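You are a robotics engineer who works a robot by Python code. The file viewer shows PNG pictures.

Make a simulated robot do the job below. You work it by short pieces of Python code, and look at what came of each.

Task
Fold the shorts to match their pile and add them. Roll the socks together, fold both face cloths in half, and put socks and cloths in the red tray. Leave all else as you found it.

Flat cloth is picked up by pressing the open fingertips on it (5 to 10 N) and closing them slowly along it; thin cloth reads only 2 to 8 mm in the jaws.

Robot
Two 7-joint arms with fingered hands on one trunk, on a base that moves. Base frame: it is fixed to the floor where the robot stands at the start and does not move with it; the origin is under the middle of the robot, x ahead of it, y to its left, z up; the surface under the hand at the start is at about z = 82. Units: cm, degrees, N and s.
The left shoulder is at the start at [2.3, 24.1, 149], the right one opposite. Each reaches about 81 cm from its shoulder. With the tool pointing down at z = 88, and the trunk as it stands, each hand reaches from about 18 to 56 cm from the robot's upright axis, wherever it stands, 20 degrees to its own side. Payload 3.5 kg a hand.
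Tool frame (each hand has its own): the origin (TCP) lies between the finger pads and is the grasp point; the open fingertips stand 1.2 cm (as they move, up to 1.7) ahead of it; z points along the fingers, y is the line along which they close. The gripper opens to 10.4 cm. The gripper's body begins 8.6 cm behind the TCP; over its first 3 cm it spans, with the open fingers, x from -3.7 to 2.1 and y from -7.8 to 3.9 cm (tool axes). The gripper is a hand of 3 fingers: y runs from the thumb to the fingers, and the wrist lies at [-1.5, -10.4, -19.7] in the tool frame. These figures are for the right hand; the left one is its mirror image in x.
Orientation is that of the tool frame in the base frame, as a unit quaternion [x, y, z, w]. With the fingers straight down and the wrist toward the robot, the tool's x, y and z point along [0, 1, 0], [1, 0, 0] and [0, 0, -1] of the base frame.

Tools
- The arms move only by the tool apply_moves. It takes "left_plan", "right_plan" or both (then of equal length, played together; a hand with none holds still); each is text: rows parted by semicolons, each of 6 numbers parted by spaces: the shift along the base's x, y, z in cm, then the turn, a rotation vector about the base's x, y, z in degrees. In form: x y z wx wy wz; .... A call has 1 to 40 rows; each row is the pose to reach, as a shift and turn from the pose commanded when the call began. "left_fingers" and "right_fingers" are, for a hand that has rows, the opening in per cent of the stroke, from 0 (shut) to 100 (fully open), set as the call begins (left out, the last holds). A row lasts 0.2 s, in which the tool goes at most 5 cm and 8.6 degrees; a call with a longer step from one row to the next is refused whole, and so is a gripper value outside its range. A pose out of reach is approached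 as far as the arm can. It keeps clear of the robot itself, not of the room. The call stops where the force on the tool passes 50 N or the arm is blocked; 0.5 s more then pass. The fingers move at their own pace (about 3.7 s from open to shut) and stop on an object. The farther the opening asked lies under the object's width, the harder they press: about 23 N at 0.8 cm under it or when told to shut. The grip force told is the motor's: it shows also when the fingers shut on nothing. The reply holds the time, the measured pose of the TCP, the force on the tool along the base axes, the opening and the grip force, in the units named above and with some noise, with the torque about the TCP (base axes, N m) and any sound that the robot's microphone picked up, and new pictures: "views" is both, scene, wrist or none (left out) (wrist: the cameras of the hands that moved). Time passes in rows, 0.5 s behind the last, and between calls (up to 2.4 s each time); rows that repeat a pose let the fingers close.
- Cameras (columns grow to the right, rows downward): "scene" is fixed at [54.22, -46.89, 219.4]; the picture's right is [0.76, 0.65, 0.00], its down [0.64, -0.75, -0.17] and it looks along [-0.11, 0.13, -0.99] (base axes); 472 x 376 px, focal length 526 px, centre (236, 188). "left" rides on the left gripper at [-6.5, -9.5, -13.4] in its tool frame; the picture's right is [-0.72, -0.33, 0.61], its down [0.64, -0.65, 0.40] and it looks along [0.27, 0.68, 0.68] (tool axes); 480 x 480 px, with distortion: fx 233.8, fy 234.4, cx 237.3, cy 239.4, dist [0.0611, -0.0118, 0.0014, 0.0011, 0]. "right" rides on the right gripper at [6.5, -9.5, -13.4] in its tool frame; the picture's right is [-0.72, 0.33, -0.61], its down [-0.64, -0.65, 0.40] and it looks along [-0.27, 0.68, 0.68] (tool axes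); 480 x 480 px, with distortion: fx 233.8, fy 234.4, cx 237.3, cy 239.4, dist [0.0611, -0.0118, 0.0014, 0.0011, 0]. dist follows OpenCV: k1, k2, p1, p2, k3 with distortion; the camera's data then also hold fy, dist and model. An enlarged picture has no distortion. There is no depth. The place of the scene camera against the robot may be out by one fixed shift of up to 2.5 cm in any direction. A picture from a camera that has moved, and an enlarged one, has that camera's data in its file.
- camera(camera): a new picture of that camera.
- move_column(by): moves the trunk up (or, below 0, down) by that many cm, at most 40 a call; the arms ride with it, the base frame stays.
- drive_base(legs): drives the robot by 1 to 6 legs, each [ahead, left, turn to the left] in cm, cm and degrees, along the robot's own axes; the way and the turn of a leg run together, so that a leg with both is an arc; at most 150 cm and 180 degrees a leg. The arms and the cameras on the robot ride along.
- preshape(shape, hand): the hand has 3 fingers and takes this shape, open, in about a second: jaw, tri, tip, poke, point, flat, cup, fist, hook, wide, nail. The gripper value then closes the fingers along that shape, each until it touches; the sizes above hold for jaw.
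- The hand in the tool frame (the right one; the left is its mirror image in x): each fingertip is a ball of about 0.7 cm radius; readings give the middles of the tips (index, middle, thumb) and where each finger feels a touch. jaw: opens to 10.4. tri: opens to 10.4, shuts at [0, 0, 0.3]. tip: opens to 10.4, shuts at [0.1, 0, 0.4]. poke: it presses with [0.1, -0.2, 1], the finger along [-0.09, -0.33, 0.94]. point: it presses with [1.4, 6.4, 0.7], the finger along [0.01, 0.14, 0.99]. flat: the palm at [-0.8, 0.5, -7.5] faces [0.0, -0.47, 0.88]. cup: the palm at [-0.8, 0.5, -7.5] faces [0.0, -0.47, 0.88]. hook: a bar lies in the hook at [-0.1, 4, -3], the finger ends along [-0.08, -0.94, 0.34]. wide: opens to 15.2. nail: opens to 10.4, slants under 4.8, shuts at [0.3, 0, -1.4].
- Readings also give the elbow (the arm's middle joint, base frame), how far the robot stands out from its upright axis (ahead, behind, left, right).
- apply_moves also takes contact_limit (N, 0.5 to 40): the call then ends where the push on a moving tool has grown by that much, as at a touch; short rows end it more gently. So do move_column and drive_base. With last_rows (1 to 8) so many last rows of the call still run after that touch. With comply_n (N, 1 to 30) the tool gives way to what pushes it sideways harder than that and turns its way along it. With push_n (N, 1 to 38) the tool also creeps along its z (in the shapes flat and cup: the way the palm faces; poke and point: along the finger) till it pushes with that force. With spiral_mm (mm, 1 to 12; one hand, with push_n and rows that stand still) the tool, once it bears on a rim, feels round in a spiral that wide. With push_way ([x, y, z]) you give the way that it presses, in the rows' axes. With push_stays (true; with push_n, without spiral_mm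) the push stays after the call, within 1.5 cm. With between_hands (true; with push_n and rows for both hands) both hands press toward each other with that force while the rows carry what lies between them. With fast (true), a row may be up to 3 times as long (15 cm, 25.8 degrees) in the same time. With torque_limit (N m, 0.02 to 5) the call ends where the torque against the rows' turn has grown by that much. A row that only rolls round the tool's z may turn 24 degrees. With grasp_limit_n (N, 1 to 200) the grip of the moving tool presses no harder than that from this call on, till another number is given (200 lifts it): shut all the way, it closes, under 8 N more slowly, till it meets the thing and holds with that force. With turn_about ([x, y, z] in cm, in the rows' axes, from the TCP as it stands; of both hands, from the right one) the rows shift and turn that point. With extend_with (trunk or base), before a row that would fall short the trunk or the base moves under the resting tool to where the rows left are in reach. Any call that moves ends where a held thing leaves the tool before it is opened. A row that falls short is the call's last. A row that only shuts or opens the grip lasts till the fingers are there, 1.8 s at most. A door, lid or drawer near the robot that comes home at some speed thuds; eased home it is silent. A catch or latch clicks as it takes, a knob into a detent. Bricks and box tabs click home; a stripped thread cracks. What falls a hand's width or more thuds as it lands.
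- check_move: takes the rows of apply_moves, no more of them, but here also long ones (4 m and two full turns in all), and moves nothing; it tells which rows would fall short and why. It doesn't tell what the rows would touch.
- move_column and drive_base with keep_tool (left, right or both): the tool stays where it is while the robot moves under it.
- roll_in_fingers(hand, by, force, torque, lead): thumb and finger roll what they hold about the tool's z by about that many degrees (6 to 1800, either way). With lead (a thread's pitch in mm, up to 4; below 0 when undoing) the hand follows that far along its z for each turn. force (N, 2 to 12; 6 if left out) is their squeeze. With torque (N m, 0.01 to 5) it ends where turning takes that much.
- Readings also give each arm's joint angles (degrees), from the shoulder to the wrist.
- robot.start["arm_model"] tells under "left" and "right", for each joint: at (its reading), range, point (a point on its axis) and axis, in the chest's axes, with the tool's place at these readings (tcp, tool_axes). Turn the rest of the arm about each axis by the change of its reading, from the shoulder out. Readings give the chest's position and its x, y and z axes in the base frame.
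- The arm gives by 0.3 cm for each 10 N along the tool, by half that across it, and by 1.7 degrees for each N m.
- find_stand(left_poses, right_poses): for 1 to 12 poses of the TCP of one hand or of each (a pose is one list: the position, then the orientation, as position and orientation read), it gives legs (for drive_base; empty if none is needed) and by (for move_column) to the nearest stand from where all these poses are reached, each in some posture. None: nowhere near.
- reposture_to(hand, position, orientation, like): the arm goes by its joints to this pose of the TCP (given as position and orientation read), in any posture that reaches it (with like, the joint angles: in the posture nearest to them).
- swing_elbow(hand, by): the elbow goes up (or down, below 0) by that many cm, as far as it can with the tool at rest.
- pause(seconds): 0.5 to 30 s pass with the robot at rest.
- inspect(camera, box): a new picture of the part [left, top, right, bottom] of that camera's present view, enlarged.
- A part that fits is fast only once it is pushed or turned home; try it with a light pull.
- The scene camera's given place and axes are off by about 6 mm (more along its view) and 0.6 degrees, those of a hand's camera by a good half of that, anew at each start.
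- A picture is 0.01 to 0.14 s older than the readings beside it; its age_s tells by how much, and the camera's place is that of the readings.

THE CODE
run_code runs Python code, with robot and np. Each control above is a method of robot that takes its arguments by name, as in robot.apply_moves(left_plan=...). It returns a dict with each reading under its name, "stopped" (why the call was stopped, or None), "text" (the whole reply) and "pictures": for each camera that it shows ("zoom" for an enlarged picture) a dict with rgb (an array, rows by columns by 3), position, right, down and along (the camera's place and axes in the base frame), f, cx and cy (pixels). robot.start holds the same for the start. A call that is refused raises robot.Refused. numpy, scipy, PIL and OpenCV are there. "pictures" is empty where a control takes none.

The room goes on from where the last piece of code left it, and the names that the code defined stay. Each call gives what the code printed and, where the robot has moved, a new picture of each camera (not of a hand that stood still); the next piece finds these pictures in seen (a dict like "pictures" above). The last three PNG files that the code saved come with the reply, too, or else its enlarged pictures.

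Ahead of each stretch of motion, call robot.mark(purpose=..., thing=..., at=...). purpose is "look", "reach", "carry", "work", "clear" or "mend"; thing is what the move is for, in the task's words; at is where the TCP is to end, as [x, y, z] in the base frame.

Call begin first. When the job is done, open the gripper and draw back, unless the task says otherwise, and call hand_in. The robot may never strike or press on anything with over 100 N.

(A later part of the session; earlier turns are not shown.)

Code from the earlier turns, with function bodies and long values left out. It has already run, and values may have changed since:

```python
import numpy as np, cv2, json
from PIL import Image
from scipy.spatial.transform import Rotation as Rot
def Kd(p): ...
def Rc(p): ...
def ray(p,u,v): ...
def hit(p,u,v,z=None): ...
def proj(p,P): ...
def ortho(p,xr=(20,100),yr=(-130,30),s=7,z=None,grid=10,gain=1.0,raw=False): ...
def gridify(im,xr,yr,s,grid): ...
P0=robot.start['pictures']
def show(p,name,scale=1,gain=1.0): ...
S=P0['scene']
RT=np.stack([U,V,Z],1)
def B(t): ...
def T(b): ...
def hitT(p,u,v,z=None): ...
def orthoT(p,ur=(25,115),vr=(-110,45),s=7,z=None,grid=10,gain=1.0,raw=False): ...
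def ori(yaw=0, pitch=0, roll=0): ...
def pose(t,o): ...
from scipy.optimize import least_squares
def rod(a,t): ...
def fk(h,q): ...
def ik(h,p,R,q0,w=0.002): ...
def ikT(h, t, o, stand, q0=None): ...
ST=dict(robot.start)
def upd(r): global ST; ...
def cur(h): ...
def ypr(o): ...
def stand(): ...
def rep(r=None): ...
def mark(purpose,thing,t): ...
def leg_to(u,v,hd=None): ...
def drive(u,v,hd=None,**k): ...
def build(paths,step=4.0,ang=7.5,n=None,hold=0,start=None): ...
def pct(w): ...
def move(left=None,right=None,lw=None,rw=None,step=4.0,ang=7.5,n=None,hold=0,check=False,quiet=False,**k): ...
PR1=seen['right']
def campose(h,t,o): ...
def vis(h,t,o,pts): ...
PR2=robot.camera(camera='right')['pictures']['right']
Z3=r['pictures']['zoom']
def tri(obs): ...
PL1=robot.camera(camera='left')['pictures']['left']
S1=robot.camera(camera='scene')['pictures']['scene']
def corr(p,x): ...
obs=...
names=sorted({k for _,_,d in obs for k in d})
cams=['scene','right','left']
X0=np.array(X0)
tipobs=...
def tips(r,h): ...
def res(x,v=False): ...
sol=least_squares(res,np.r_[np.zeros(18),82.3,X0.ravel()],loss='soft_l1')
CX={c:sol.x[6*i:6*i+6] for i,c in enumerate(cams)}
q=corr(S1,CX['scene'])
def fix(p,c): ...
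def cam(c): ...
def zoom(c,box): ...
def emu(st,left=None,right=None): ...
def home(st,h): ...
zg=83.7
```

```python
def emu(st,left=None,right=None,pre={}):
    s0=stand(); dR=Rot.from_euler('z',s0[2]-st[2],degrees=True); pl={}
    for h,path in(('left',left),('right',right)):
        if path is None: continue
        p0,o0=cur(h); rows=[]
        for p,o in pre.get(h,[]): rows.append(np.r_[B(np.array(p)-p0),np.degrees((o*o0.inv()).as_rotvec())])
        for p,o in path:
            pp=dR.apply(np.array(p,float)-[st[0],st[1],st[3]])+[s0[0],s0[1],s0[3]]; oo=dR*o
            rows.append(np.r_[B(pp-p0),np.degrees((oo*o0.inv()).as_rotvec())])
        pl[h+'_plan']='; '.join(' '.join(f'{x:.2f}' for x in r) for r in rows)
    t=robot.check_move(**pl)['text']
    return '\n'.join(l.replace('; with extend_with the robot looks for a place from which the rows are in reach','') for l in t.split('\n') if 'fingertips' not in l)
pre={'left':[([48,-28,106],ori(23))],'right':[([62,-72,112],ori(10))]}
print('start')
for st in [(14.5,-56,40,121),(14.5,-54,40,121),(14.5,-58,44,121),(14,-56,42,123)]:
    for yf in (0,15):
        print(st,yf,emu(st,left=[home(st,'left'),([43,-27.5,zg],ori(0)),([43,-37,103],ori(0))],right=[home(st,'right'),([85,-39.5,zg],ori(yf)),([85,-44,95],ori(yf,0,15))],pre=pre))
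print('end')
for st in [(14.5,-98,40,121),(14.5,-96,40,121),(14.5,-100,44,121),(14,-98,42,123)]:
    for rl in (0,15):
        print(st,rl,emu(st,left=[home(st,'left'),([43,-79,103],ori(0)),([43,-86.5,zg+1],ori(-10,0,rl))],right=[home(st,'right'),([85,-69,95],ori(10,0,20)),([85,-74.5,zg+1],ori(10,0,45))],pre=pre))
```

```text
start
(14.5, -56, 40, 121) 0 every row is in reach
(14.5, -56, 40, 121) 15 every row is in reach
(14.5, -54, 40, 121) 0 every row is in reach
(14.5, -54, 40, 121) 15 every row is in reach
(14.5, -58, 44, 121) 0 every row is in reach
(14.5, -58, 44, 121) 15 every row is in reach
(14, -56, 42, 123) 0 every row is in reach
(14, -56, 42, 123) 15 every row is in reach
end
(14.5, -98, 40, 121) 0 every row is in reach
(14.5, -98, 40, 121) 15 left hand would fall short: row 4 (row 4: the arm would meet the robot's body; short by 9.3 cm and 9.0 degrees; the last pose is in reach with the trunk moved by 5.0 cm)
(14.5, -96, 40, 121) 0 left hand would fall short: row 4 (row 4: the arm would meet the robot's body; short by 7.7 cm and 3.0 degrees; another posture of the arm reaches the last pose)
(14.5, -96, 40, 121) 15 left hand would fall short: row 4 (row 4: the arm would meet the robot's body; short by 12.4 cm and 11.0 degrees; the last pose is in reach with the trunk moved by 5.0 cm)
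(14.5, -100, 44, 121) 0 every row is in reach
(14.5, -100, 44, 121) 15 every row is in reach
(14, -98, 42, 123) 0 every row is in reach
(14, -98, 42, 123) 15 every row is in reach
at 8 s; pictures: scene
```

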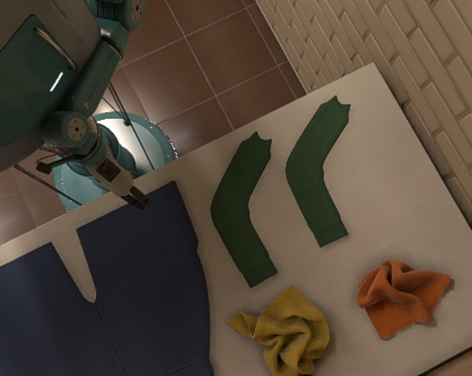

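```python
mark('reach','shorts',[43,-27.5,95])
r=drive(14,-57,43)
Lp=[([43.3,-27.3,95],ori(0))]; Rp=[([66,-68,117],ori(-10)),([83,-41,121],ori(8))]
Lp=[((cur('left')[0]+Lp[0][0])/2,ori(22))]+Lp
move(left=Lp,right=Rp,check=True)
```

```text
leg [-6.22, -9.94, 19.6]
stopped: None t 10.1 {}
l [ 36.32 -39.18 102.  ] ypr [42.5 -0.   0. ] F [-0.1  0.5  0.3] w 10.36 g 0.1 elb [  2. -33. 119.] q [8, 7, -66, 105, -25, -86, 66]
r [ 50.51 -93.77 107.94] ypr [-54.9  -0.1   0. ] F [ 0.4  0.7 -1. ] w 10.36 g 0.0 elb [ 16. -91. 131.] q [-57, 1, 44, 135, 1, -76, 74]
stand [ 13.7 -56.6  42.6 149. ]
rows 16 right hand would fall short: row 4 (row 4: joint 4 at its end (1 is at the shoulder); short by 1.0 cm and 1.0 degrees; another posture of the arm reaches the last pose; with extend_with the robot looks for a place from which the rows are in reach)
left fingertips at the last pose, as now bent (base frame): [[34.5, -44.7, 94.7], [35.3, -43.2, 94.6], [24.0, -39.6, 94.8]]
right fingertips at the last pose, as now bent (base frame): [[66.5, -70.8, 120.7], [66.2, -72.4, 120.6], [55.0, -68.4, 120.8]]
at 10 s; pictures: scene, right, left
```

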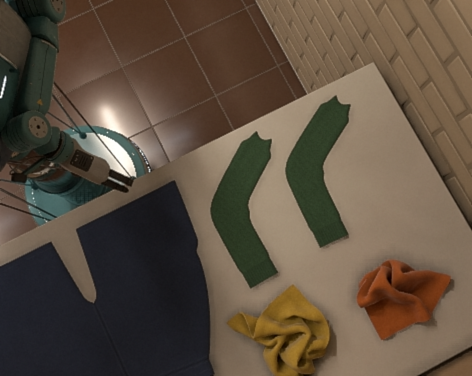

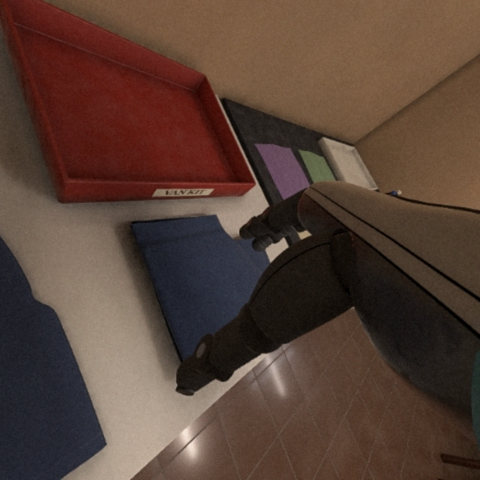

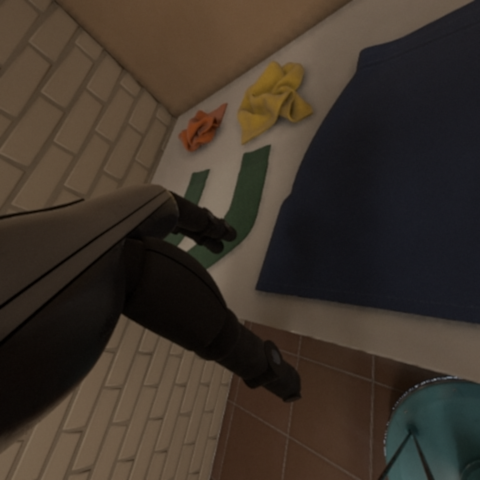

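```python
PR3=fix(seen['right'],'right'); PL3=fix(seen['left'],'left')
Lp=[([40,-33,98.5],ori(22)),([44,-28,94],ori(0))]; Rp=[([73,-74,113],ori(-18)),([83,-41,120.5],ori(0))]
r=move(left=Lp,right=Rp,check=True)
if 'every row' in r['text']:
    r=move(left=Lp,right=Rp,lw=5.2,rw=5.2)
    mark('reach','shorts',[83,-41,94])
    r=upd(robot.move_column(by=-26.5,keep_tool='left')); rep(r); print(ST['chest axes'],ST['stands out'])
```

```text
rows 17 every row is in reach
left fingertips at the last pose, as now bent (base frame): [[34.9, -45.6, 93.7], [35.7, -44.1, 93.6], [24.4, -40.6, 93.8]]
right fingertips at the last pose, as now bent (base frame): [[66.3, -71.6, 120.2], [65.8, -73.2, 120.1], [55.3, -67.6, 120.3]]
stopped: None t 14.5 {"left joints allow a turn about the tool's z of": [20.0, -60.0], "right joints allow a turn about the tool's z of": [40.0, -90.0]}
l [ 44.03 -28.01  94.03] ypr [-0.1  0.  -0.2] F [-0.   0.1 -0.1] w 5.12 g 0.0 elb [  8. -22. 124.] q [33, 16, -73, 72, 24, -37, 22]
r [ 83.   -41.06 120.49] ypr [-0.1 -0.   0.2] F [ 0.4 -0.4 -0.7] w 5.05 g 0.1 elb [ 56. -63. 132.] q [51, 19, -21, 67, 1, -88, 49]
stand [ 13.7 -56.6  42.6 148.9]
stopped: None t 19.0 {}
l [ 43.99 -27.93  94.08] ypr [-0.1 -0.   0. ] F [-0.1  0.3  0.1] w 5.12 g 0.1 elb [ 11. -13. 104.] q [54, 25, -62, 121, 37, -83, 34]
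r [ 83.06 -41.03  94.03] ypr [-0.1 -0.   0.2] F [-0.2  0.5 -0.9] w 5.05 g 0.1 elb [ 55. -61. 102.] q [47, 13, -6, 81, -10, -94, 40]
stand [ 13.7 -56.6  42.6 122.5]
[[0.9351, 0.3359, -0.113], [-0.3381, 0.9411, 0.0], [0.1063, 0.0382, 0.9936]] [67.0, 24.0, 41.0, 41.0]
at 19 s; pictures: scene, right, left
```

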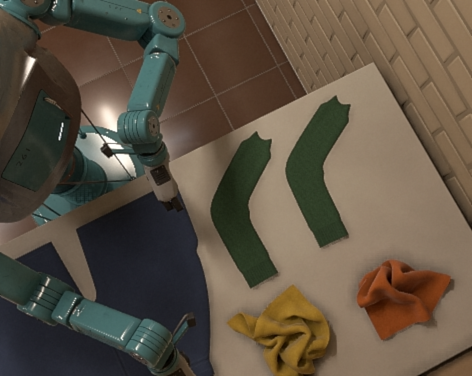

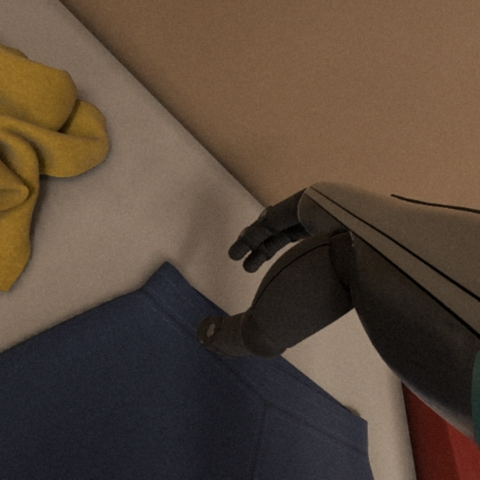

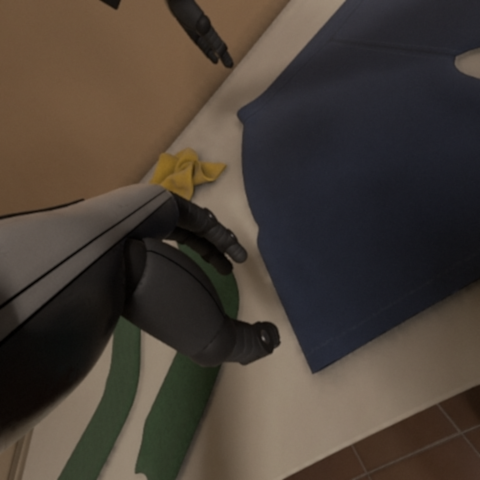

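```python
print(T(ST['chest position']),ST['left_fingertips'],ST['right_fingertips'])
PR4=cam('right');PL4=cam('left')
def side(ims,name):
    W=sum(i.width for i in ims)+6*(len(ims)-1);H=max(i.height for i in ims);o=Image.new('RGB',(W,H));x=0
    for i in ims:o.paste(i,(x,0));x+=i.width+6
    o.save(name)
side([orthoT(PR4,ur=(70,100),vr=(-55,-25),s=16,gain=2,grid=5),orthoT(PL4,ur=(70,100),vr=(-55,-25),s=16,gain=2,grid=5)],'o1.png')
side([orthoT(PL4,ur=(30,65),vr=(-45,-15),s=16,gain=2,grid=5),orthoT(fix(S,'scene'),ur=(30,65),vr=(-45,-15),s=16,gain=1.6,grid=5)],'o2.png')
print(tri([(PR4,168,262),(PL4,237,114)]), hitT(PL4,313,374),hitT(PR4,168,262),hitT(PR4,367,421))
```

```text
[ 17.07257825 -54.08079023 122.46      ] [[-0.63, 3.31, 0.36], [1.11, 3.36, 0.43], [-0.06, -3.35, 0.35]] [[0.59, 3.25, 0.46], [-1.08, 3.32, 0.42], [-0.01, -3.36, 0.34]]
(array([ 87.3 , -37.74,  83.8 ]), [0.01, 0.01]) [ 39.57684725 -25.06155377  82.5       ] [ 88.05026511 -37.89283118  82.5       ] [ 87.85241489 -77.33270585  82.5       ]
at 19 s; pictures: o1.png, o2.png
```

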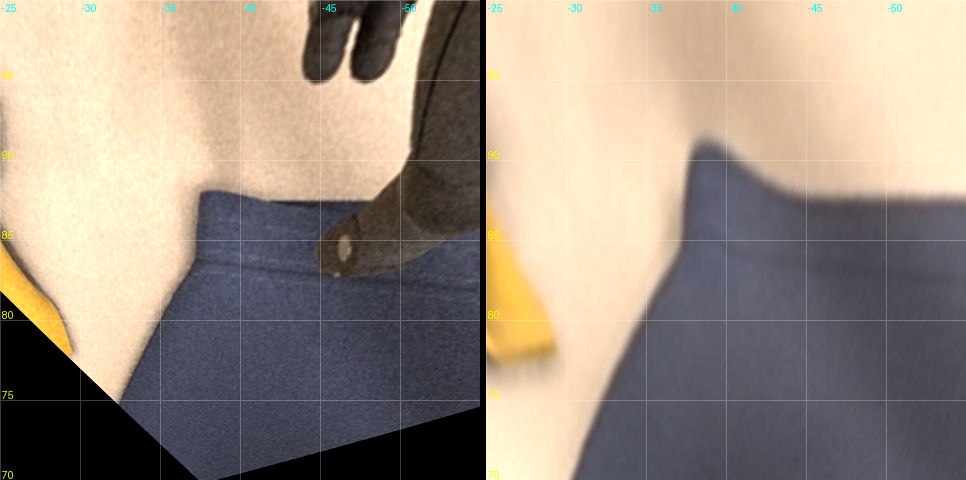

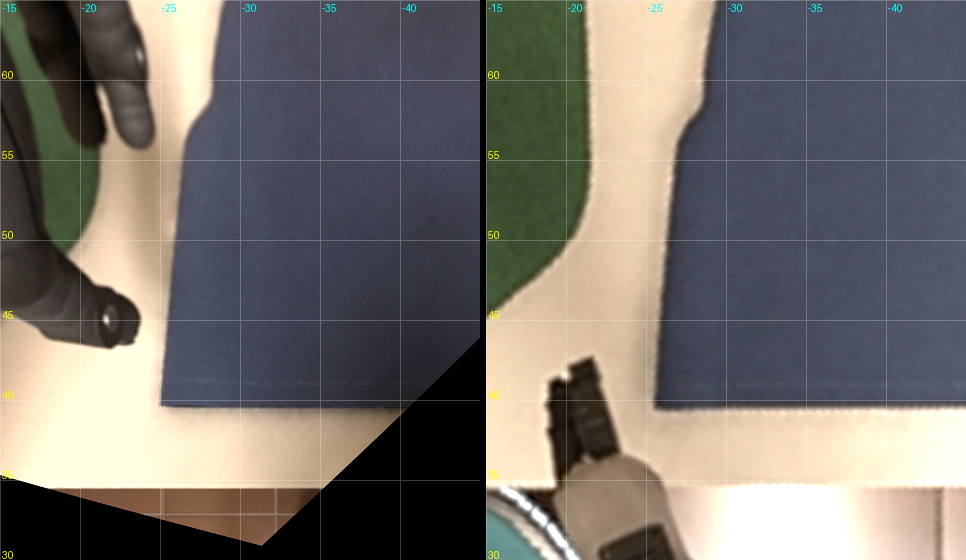

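```python
mark('reach','shorts',[44,-27.5,83.6])
r=move(left=[([44,-27.5,84.7],ori(0))],right=[([83.2,-39.4,84.7],ori(0))],step=2.5)
def still(hands,n): return {h+'_plan':'; '.join(['0 0 0 0 0 0']*n) for h in hands}
r=upd(robot.apply_moves(**still(['left','right'],6),push_n=7)); rep(r); print(r['text'])
```

```text
stopped: None t 20.9 {"left joints allow a turn about the tool's z of": [200.0, -80.0], "right joints allow a turn about the tool's z of": [50.0, -90.0]}
l [ 44.08 -27.58  84.71] ypr [-0.1  0.  -0.2] F [-0.4 -0.1  0. ] w 5.12 g 0.1 elb [  8. -14. 101.] q [45, 26, -67, 112, 28, -69, 31]
r [ 83.09 -39.4   84.65] ypr [-0.1 -0.   0.2] F [ 0.2 -0.5  0. ] w 5.05 g 0.1 elb [ 54. -61. 100.] q [44, 12, -12, 68, -10, -78, 48]
stand [ 13.7 -56.6  42.6 122.4]
stopped: None t 22.6 {'left_mean force': [-0.23, 0.17, 2.41], 'right_mean force': [-0.09, 0.09, 1.8], "left joints allow a turn about the tool's z of": [190.0, -80.0], "right joints allow a turn about the tool's z of": [40.0, -90.0]}
l [ 44.13 -27.57  83.4 ] ypr [-0.1  0.2  0. ] F [-0.9  0.1  8.4] w 5.15 g 0.1 elb [  8. -15. 100.] q [44, 26, -67, 110, 27, -67, 30]
r [ 83.17 -39.38  83.35] ypr [-0.1  0.5 -0.2] F [-0.9 -0.5  6.2] w 5.12 g 0.0 elb [ 54. -61. 100.] q [44, 12, -12, 66, -11, -76, 49]
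stand [ 13.7 -56.6  42.6 122.4]
time_s: 22.6
left_position: [30.07, -42.46, 83.4]
left_orientation: [0.833, 0.553, 0.001, 0.001]
left_ft_force: [-0.8, 0.4, 8.4]
left_mean force: [-0.23, 0.17, 2.41]
left_ft_torque: [0.07, 0.15, -0.01]
left_grip_width: 5.15
left_grasp_force: 0.1
left_shape: jaw
left_fingertips: [[-0.63, 3.13, 0.45], [1.11, 3.36, 0.43], [-0.01, -3.39, 0.3]]
left_joint angles: [43.9, 26.2, -67.2, 110.3, 27.1, -66.8, 30.1]
left_elbow: [1.9, -16.8, 100.5]
right_position: [61.53, -68.43, 83.35]
right_orientation: [0.833, 0.553, 0.001, 0.005]
right_ft_force: [-1.0, -0.1, 6.2]
right_mean force: [-0.09, 0.09, 1.8]
right_ft_torque: [-0.05, -0.12, 0.0]
right_grip_width: 5.12
right_grasp_force: 0.0
right_shape: jaw
right_fingertips: [[0.61, 3.18, 0.44], [-1.06, 3.27, 0.44], [-0.01, -3.36, 0.34]]
right_joint angles: [43.8, 12.0, -12.1, 65.8, -11.0, -75.9, 49.3]
right_elbow: [25.8, -77.0, 100.4]
left joints allow a turn about the tool's z of: [190.0, -80.0]
right joints allow a turn about the tool's z of: [40.0, -90.0]
trunk travel left (down, up): [-31.8, 43.6]
robot x, y, heading: [-9.19, -57.49, 19.9]
stands out: [68.0, 24.0, 42.0, 40.0]
chest position: [-5.24, -56.48, 122.45]
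chest axes: [[0.9352, 0.3359, -0.112], [-0.3381, 0.9411, -0.0003], [0.1053, 0.0382, 0.9937]]
at 23 s; pictures: scene, right, left
```

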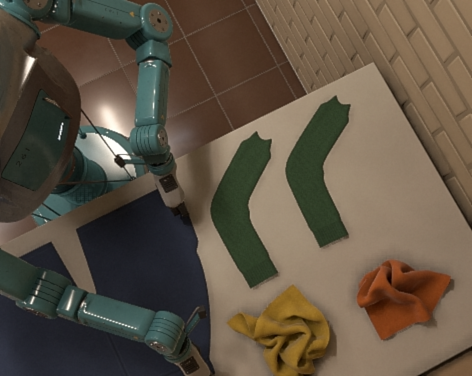

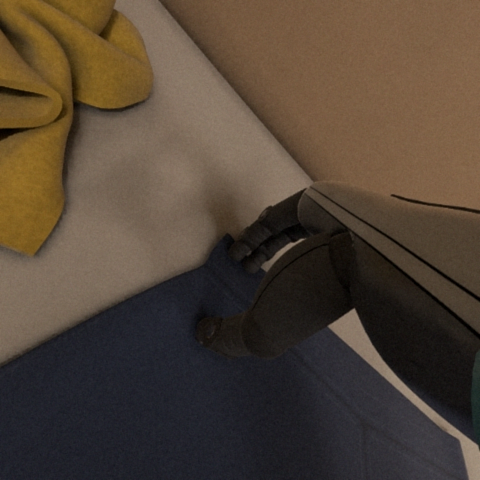

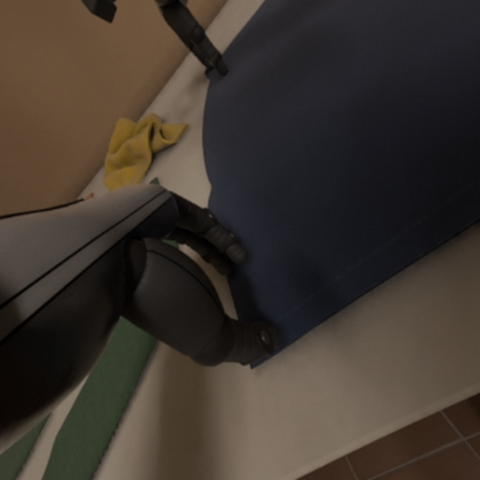

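```python
mark('work','shorts',[44,-27.5,83.4])
r=upd(robot.apply_moves(**still(['left','right'],5),push_n=7,left_fingers=0,right_fingers=0)); rep(r); print(ST['left_fingertips'],ST['right_fingertips'])
a=zoom('left',[180,220,340,380]); b=zoom('right',[150,210,310,370])
def img(p,gain=1,scale=1):
    im=Image.fromarray(np.clip(255*(p['rgb']/255.*gain)**0.8,0,255).astype(np.uint8))
    return im if scale==1 else im.resize((int(im.width*scale),int(im.height*scale)),Image.LANCZOS)
side([img(a,2),img(b,2)],'a.png')
```

```text
stopped: None t 26.8 {'left_mean force': [1.35, -0.18, 7.51], 'right_mean force': [-4.27, 2.24, 7.21], "left joints allow a turn about the tool's z of": [190.0, -80.0], "right joints allow a turn about the tool's z of": [40.0, -90.0]}
l [ 44.17 -27.59  83.34] ypr [-0.1  0.5 -0.1] F [ 1.7 -0.1  6.9] w 0.36 g 23.3 elb [  8. -15. 100.] q [44, 26, -67, 110, 27, -66, 30]
r [ 82.97 -39.31  83.31] ypr [ 0.  -0.1 -0.1] F [-4.5  0.5  5.9] w 0.0 g 22.1 elb [ 53. -61. 100.] q [44, 12, -12, 66, -11, -76, 49]
stand [ 13.7 -56.6  42.6 122.4]
[[-0.67, 1.24, 0.29], [1.03, 0.36, 0.36], [-0.3, -0.24, 0.07]] [[0.58, -0.38, 0.18], [-1.11, -0.23, 0.16], [0.01, -1.89, 0.31]]
at 27 s; pictures: scene, right, left, a.png
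```

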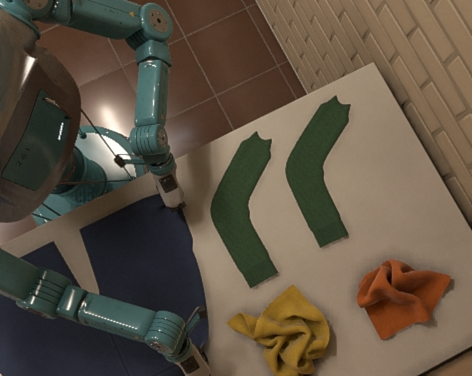

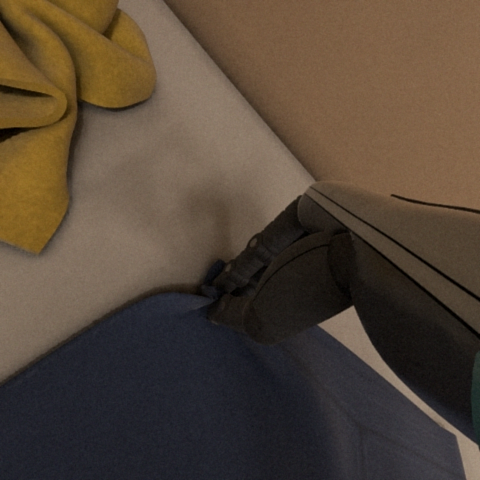

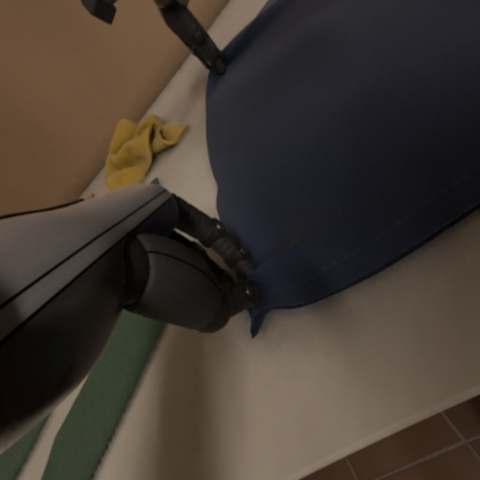

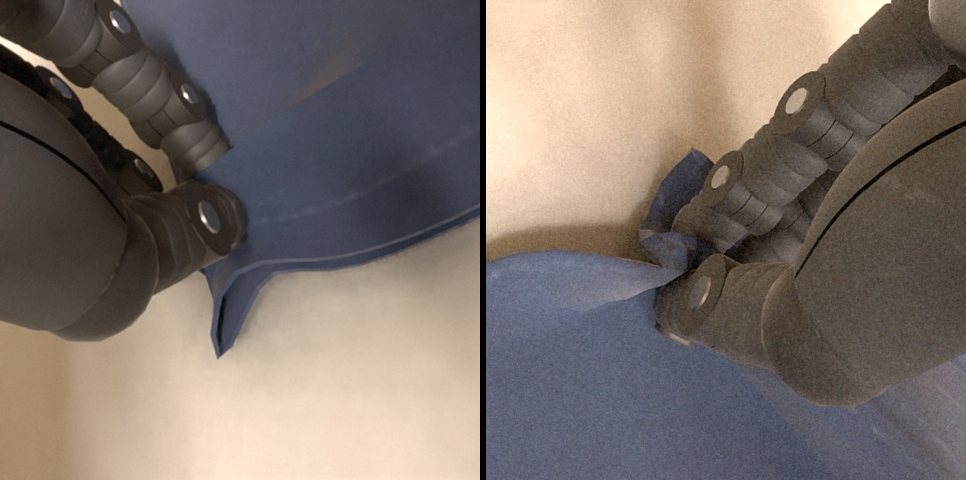

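```python
mark('work','shorts',[44,-37,102.5])
r=move(left=[([44,-28.3,86],ori(0)),([44,-30,91],ori(0))],right=[([83,-39.9,85.5],ori(0)),([83,-41,89],ori(0,0,5))],step=1.6)
a=zoom('left',[150,180,390,420]); b=zoom('right',[110,170,350,410])
side([img(a,2),img(b,2)],'a.png')
```

```text
stopped: None t 28.7 {"left joints allow a turn about the tool's z of": [210.0, -50.0], "right joints allow a turn about the tool's z of": [60.0, -100.0]}
l [ 43.95 -30.04  90.57] ypr [ 0.3 -0.2  0.1] F [ 1.3 -0.7 -0.6] w 0.0 g 23.1 elb [ 11. -14. 102.] q [49, 23, -64, 120, 30, -82, 35]
r [ 83.11 -41.09  88.64] ypr [0.2 0.3 5. ] F [-2.4  0.8 -1.4] w 0.0 g 22.9 elb [ 54. -63. 100.] q [41, 15, -7, 80, -5, -83, 45]
stand [ 13.7 -56.6  42.6 122.4]
at 29 s; pictures: scene, right, left, a.png
```

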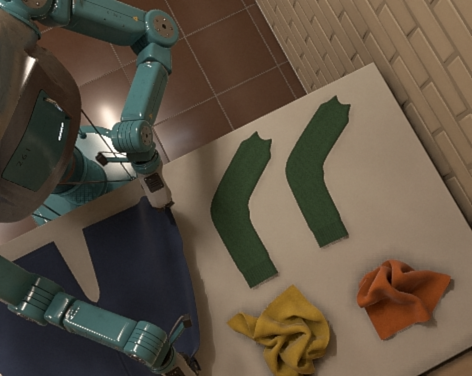

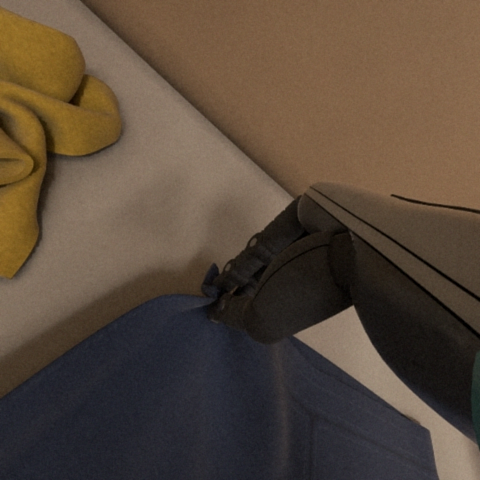

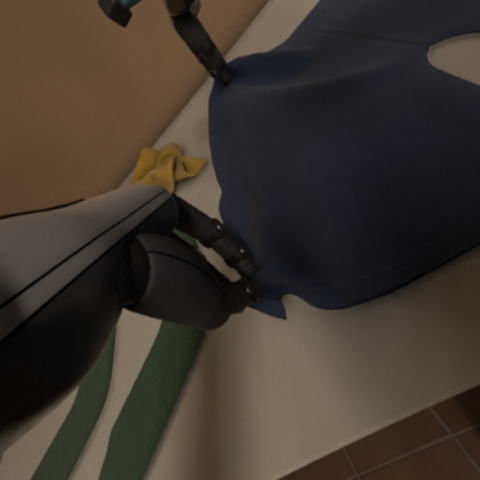

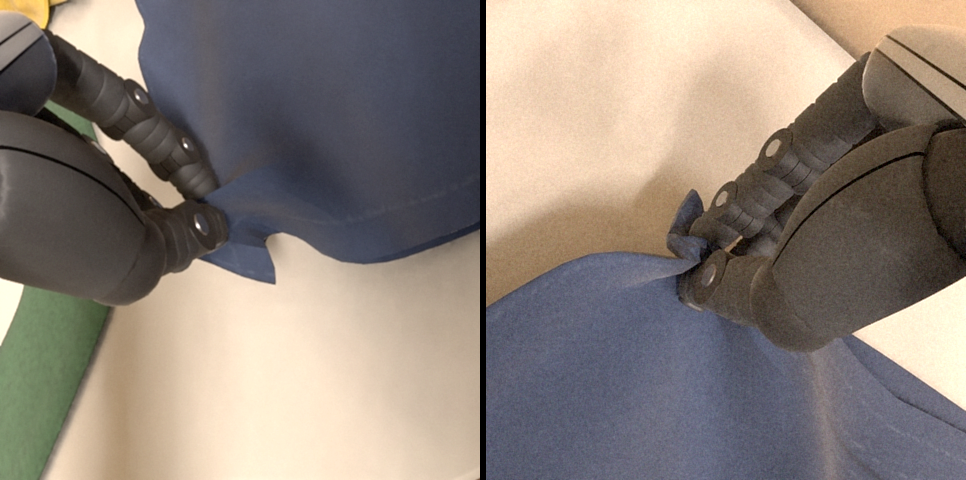

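```python
mark('work','shorts',[45,-62,101.5])
r=move(left=[([44.6,-33,97],ori(0)),([45,-37,101.5],ori(0))],right=[([82.5,-42.7,91.5],ori(0,0,10)),([82.3,-44.7,93.5],ori(0,0,15))],step=2.0)
r=drive(14,-80.5,42.6)
```

```text
stopped: None t 31.0 {"left joints allow a turn about the tool's z of": [220.0, -120.0], "right joints allow a turn about the tool's z of": [100.0, -120.0]}
l [ 44.96 -36.99 101.51] ypr [ 0.  -0.4 -0.2] F [ 0.3 -0.1 -0.6] w 0.0 g 22.8 elb [ 20. -15. 108.] q [67, 10, -67, 124, 41, -99, 50]
r [ 82.35 -44.7   93.53] ypr [ 0.3 -0.1 15. ] F [-0.3  1.3  0.3] w 0.0 g 23.2 elb [ 53. -67.  98.] q [35, 19, 3, 96, 4, -88, 42]
stand [ 13.7 -56.6  42.6 122.4]
leg [-15.97, -17.79, 0.0]
stopped: None t 33.5 {}
l [ 45.05 -60.57 101.51] ypr [ 0.  -0.4 -0.2] F [ 0.   0.  -0.4] w 0.0 g 23.3 elb [ 21. -39. 108.] q [67, 10, -67, 124, 41, -98, 50]
r [ 82.46 -68.24  93.53] ypr [ 0.3 -0.1 15. ] F [ 0.1  0.8 -0.2] w 0.0 g 22.6 elb [ 53. -90.  98.] q [35, 19, 2, 96, 4, -88, 42]
stand [ 14.3 -80.1  42.7 122.4]
at 34 s; pictures: scene, right, left
```

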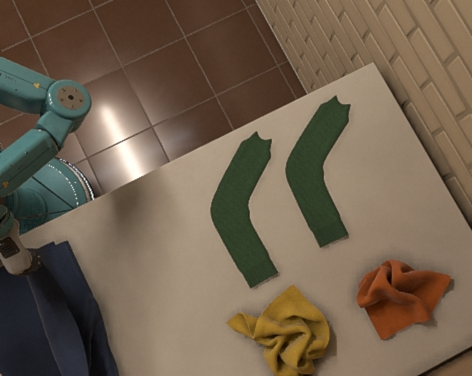

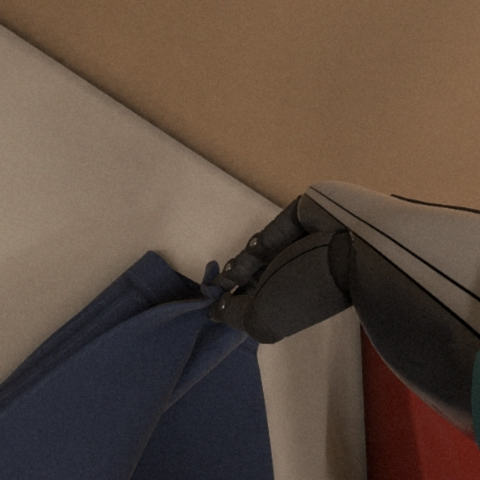

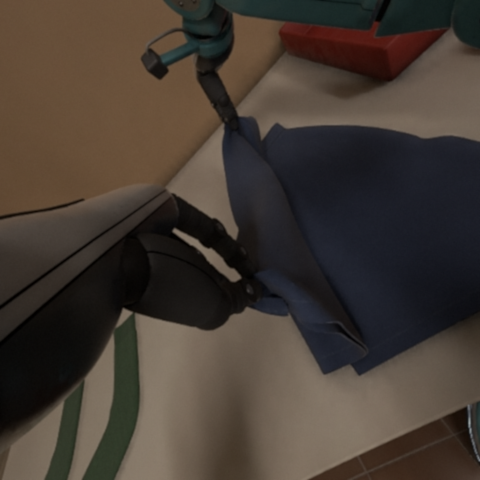

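```python
TZ=82.4
Sx=cam('scene');Lx=cam('left');Rx=cam('right')
side([orthoT(Sx,ur=(30,95),vr=(-95,-45),s=8,gain=2,grid=5),orthoT(Lx,ur=(30,95),vr=(-95,-45),s=8,gain=2.2,grid=5),orthoT(Rx,ur=(30,95),vr=(-95,-45),s=8,gain=2.2,grid=5)],'o1.png')
img(zoom('left',[200,100,480,400]),2.2,2).save('a.png')
```

```text
at 34 s; pictures: o1.png, a.png
```

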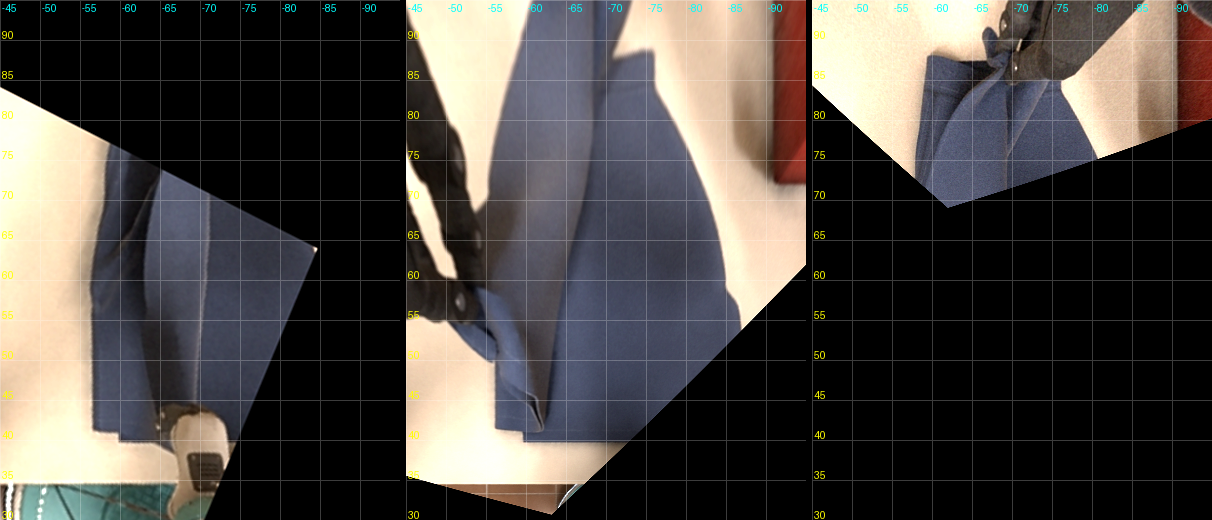

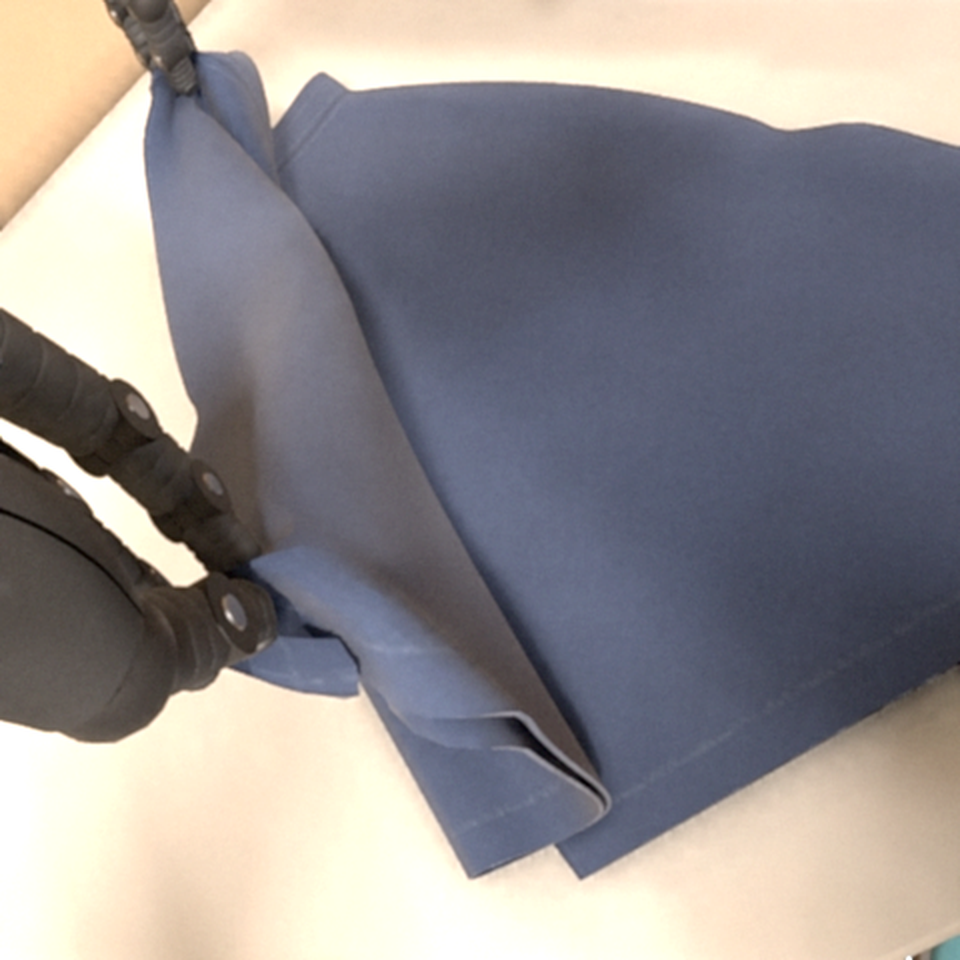

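```python
img(zoom('right',[60,230,300,470]),2.6,2).save('a.png')
img(zoom('scene',[0,230,150,376]),2.6,2).save('b.png')
print(T(Rx['position']),T(Lx['position']))
```

```text
[ 73.0393512  -65.58517333 108.07078061] [ 35.79900676 -66.84695979 115.00742423]
at 34 s; pictures: a.png, b.png
```

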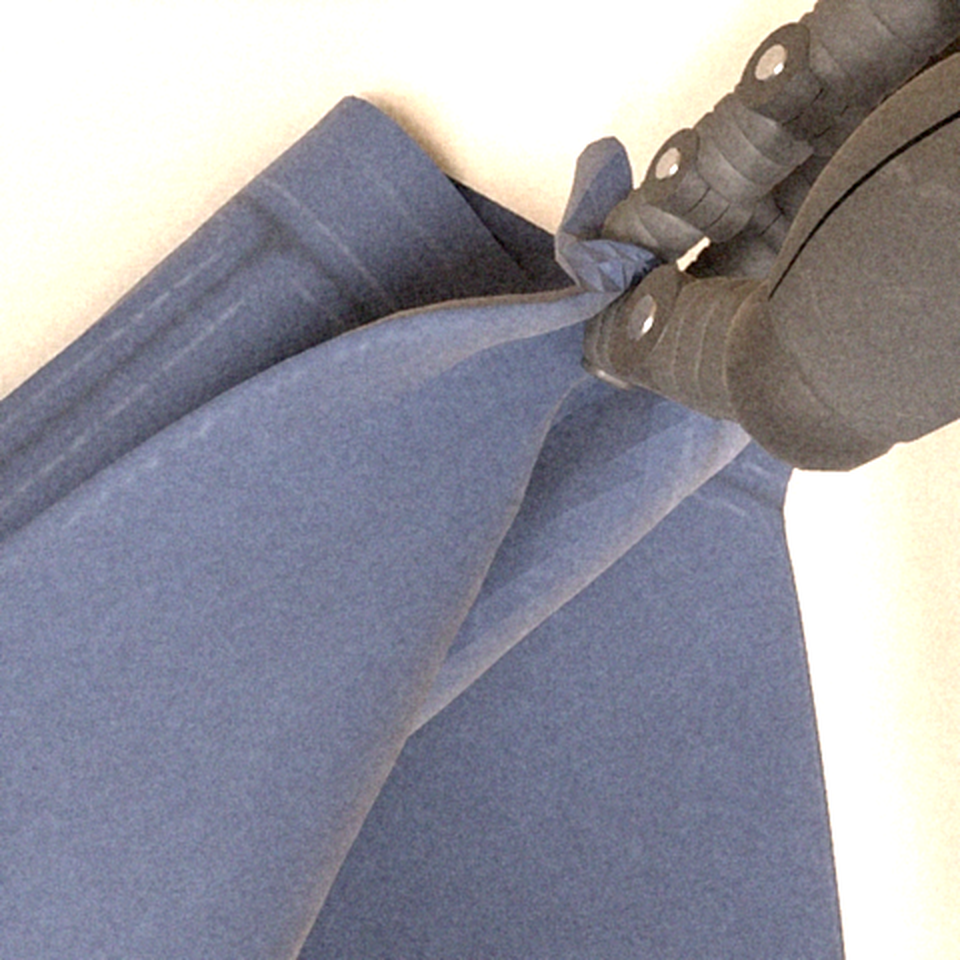

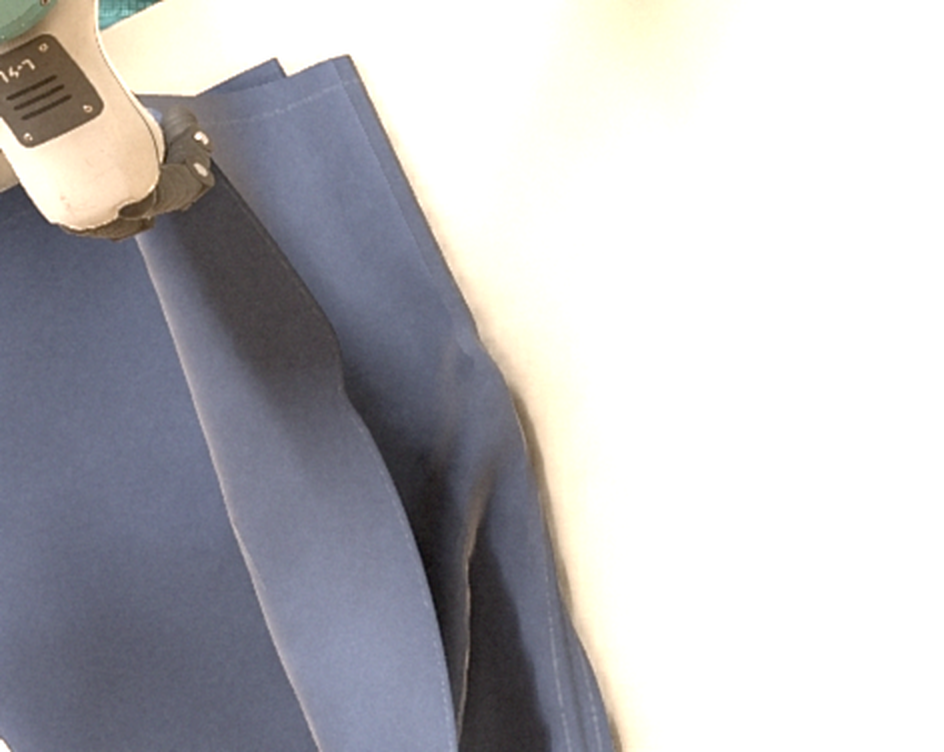

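```python
VC=-56.6
def arc(u,rad,angs,rolls,yaw=0,zb=83.3):
    return [([u,VC-rad*np.cos(np.radians(a)),zb+rad*np.sin(np.radians(a))],ori(yaw,0,r)) for a,r in zip(angs,rolls)]
cz=stand()[3]
for v in(-100,-103,-106):
  for hd in (42.7,48):
    for rl,rr in((30,60),(45,70)):
        La=arc(45,28.3,[70,50,30,15,4],np.linspace(10,rl,5)); Ra=arc(82.3,17.0,[66,50,30,15,7],np.linspace(28,rr,5))
        print(v,hd,rl,rr,emu((14.3,v,hd,cz),left=[cur('left')]+La,right=[cur('right')]+Ra))
```

```text
-100 42.7 30 60 left hand would fall short: row 5, 6 (row 5: the arm would meet the robot's body; short by 2.8 cm and 2.0 degrees; the last pose is in reach with the trunk moved by 5.0 cm)
-100 42.7 45 70 left hand would fall short: row 5, 6 (row 5: the arm would meet the robot's body; short by 6.3 cm and 7.0 degrees; the last pose is in reach with the trunk moved by 5.0 cm)
-100 48 30 60 left hand would fall short: row 5, 6 (row 5: the arm would meet the robot's body; short by 2.9 cm and 2.0 degrees; the last pose is in reach with the trunk moved by 5.0 cm)
-100 48 45 70 left hand would fall short: row 5, 6 (row 5: the arm would meet the robot's body; short by 6.5 cm and 7.0 degrees; the last pose is in reach with the trunk moved by 5.0 cm)
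-103 42.7 30 60 every row is in reach
-103 42.7 45 70 left hand would fall short: row 5, 6 (row 5: the arm would meet the robot's body; short by 2.9 cm and 3.0 degrees; the last pose is in reach with the trunk moved by 5.0 cm)
-103 48 30 60 every row is in reach
-103 48 45 70 left hand would fall short: row 5, 6 (row 5: the arm would meet the robot's body; short by 3.1 cm and 4.0 degrees; the last pose is in reach with the trunk moved by 5.0 cm)
-106 42.7 30 60 right hand would fall short: row 1, 2 (row 1: the arm is stretched; short by 1.3 cm and 0.0 degrees; another posture of the arm reaches the last pose)
-106 42.7 45 70 right hand would fall short: row 1, 2 (row 1: the arm is stretched; short by 1.3 cm and 0.0 degrees; another posture of the arm reaches the last pose)
-106 48 30 60 every row is in reach
-106 48 45 70 every row is in reach
at 34 s; pictures: scene
```

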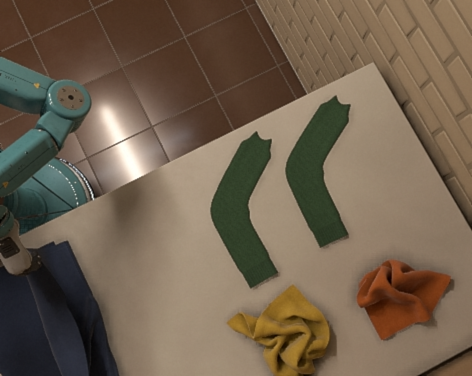

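```python
La=arc(45,28.3,[70,50,30,15,4],np.linspace(10,38,5)); Ra=arc(82.3,17.0,[66,50,30,15,7],np.linspace(28,48,5))
t=emu((14.3,-104.5,48,cz),left=[cur('left')]+La,right=[cur('right')]+Ra); print(t)
if 'every' in t:
    mark('work','shorts',cur('left')[0])
    r=drive(14.3,-104.5,48,keep_tool='both')
```

```text
every row is in reach
leg [-17.37, -17.09, 5.3]
stopped: None t 39.4 {}
l [ 45.15 -60.86 101.46] ypr [-0.5 -0.3  0. ] F [ 0.5 -0.7 -0.8] w 0.0 g 23.0 elb [  9. -57. 111.] q [69, 27, -53, 97, 61, -78, 9]
r [ 82.45 -68.76  93.56] ypr [ 0.2  0.2 15. ] F [-0.8  1.4 -0.4] w 0.0 g 23.3 elb [ 55. -97. 109.] q [65, 2, -9, 44, -13, -69, 59]
stand [  13.5 -104.9   47.7  122.4]
at 40 s; pictures: scene, right, left
```

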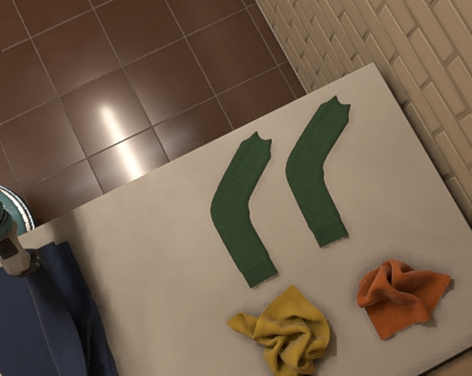

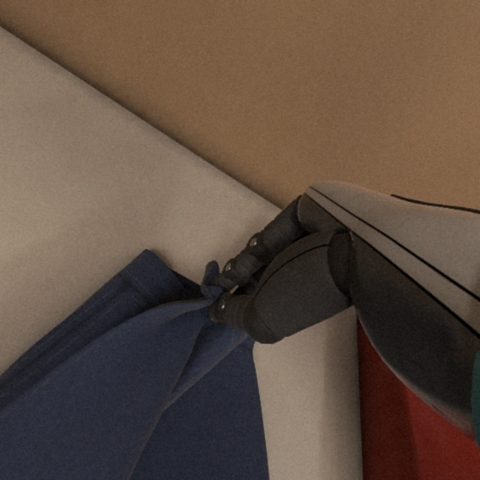

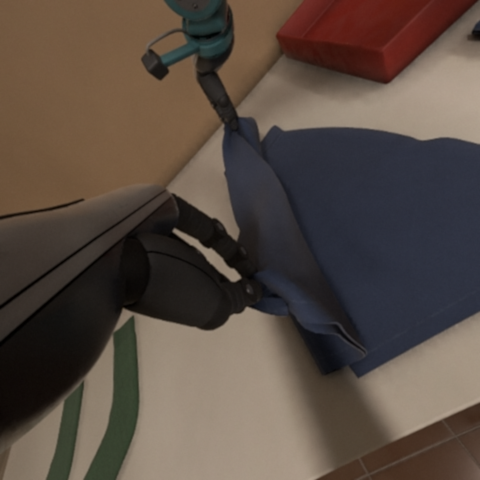

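```python
La=arc(45,28.3,[72,55,38,22],[10,20,29,36]); Ra=arc(82.3,17.2,[68,54,38,24],[26,35,42,47])
mark('work','shorts',La[-1][0])
r=move(left=La,right=Ra,step=2.5,check=True)
r=move(left=La,right=Ra,step=2.5)
Sx=cam('scene');Lx=cam('left');Rx=cam('right')
side([orthoT(Sx,ur=(30,95),vr=(-95,-45),s=8,gain=2,grid=5),orthoT(Lx,ur=(30,95),vr=(-95,-45),s=8,gain=2.2,grid=5),orthoT(Rx,ur=(30,95),vr=(-95,-45),s=8,gain=2.2,grid=5)],'o1.png')
side([img(Lx,2.3,1.3),img(Rx,2.3,1.3)],'a.png')
```

```text
rows 14 every row is in reach
left fingertips at the last pose, as now bent (base frame): [[10.4, -94.6, 93.2], [9.7, -92.6, 94.4], [9.1, -93.9, 93.6]]
right fingertips at the last pose, as now bent (base frame): [[47.9, -97.9, 90.6], [47.5, -98.9, 89.4], [46.4, -97.6, 90.1]]
stopped: None t 42.9 {"left joints allow a turn about the tool's z of": [130.0, 0.0], "right joints allow a turn about the tool's z of": [80.0, -40.0]}
l [ 45.   -82.83  93.93] ypr [ 0.  -0.1 36. ] F [ 0.4  1.1 -1. ] w 0.0 g 22.9 elb [ 22. -68. 110.] q [72, -5, -97, 112, 16, -107, 47]
r [ 82.25 -72.37  90.32] ypr [-0.1 -0.2 46.9] F [-0.7  1.3  0.1] w 0.0 g 23.2 elb [  53. -109.   99.] q [39, 15, -8, 72, 10, -47, 69]
stand [  13.5 -104.9   47.7  122.5]
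at 43 s; pictures: scene, right, left, o1.png, a.png
```

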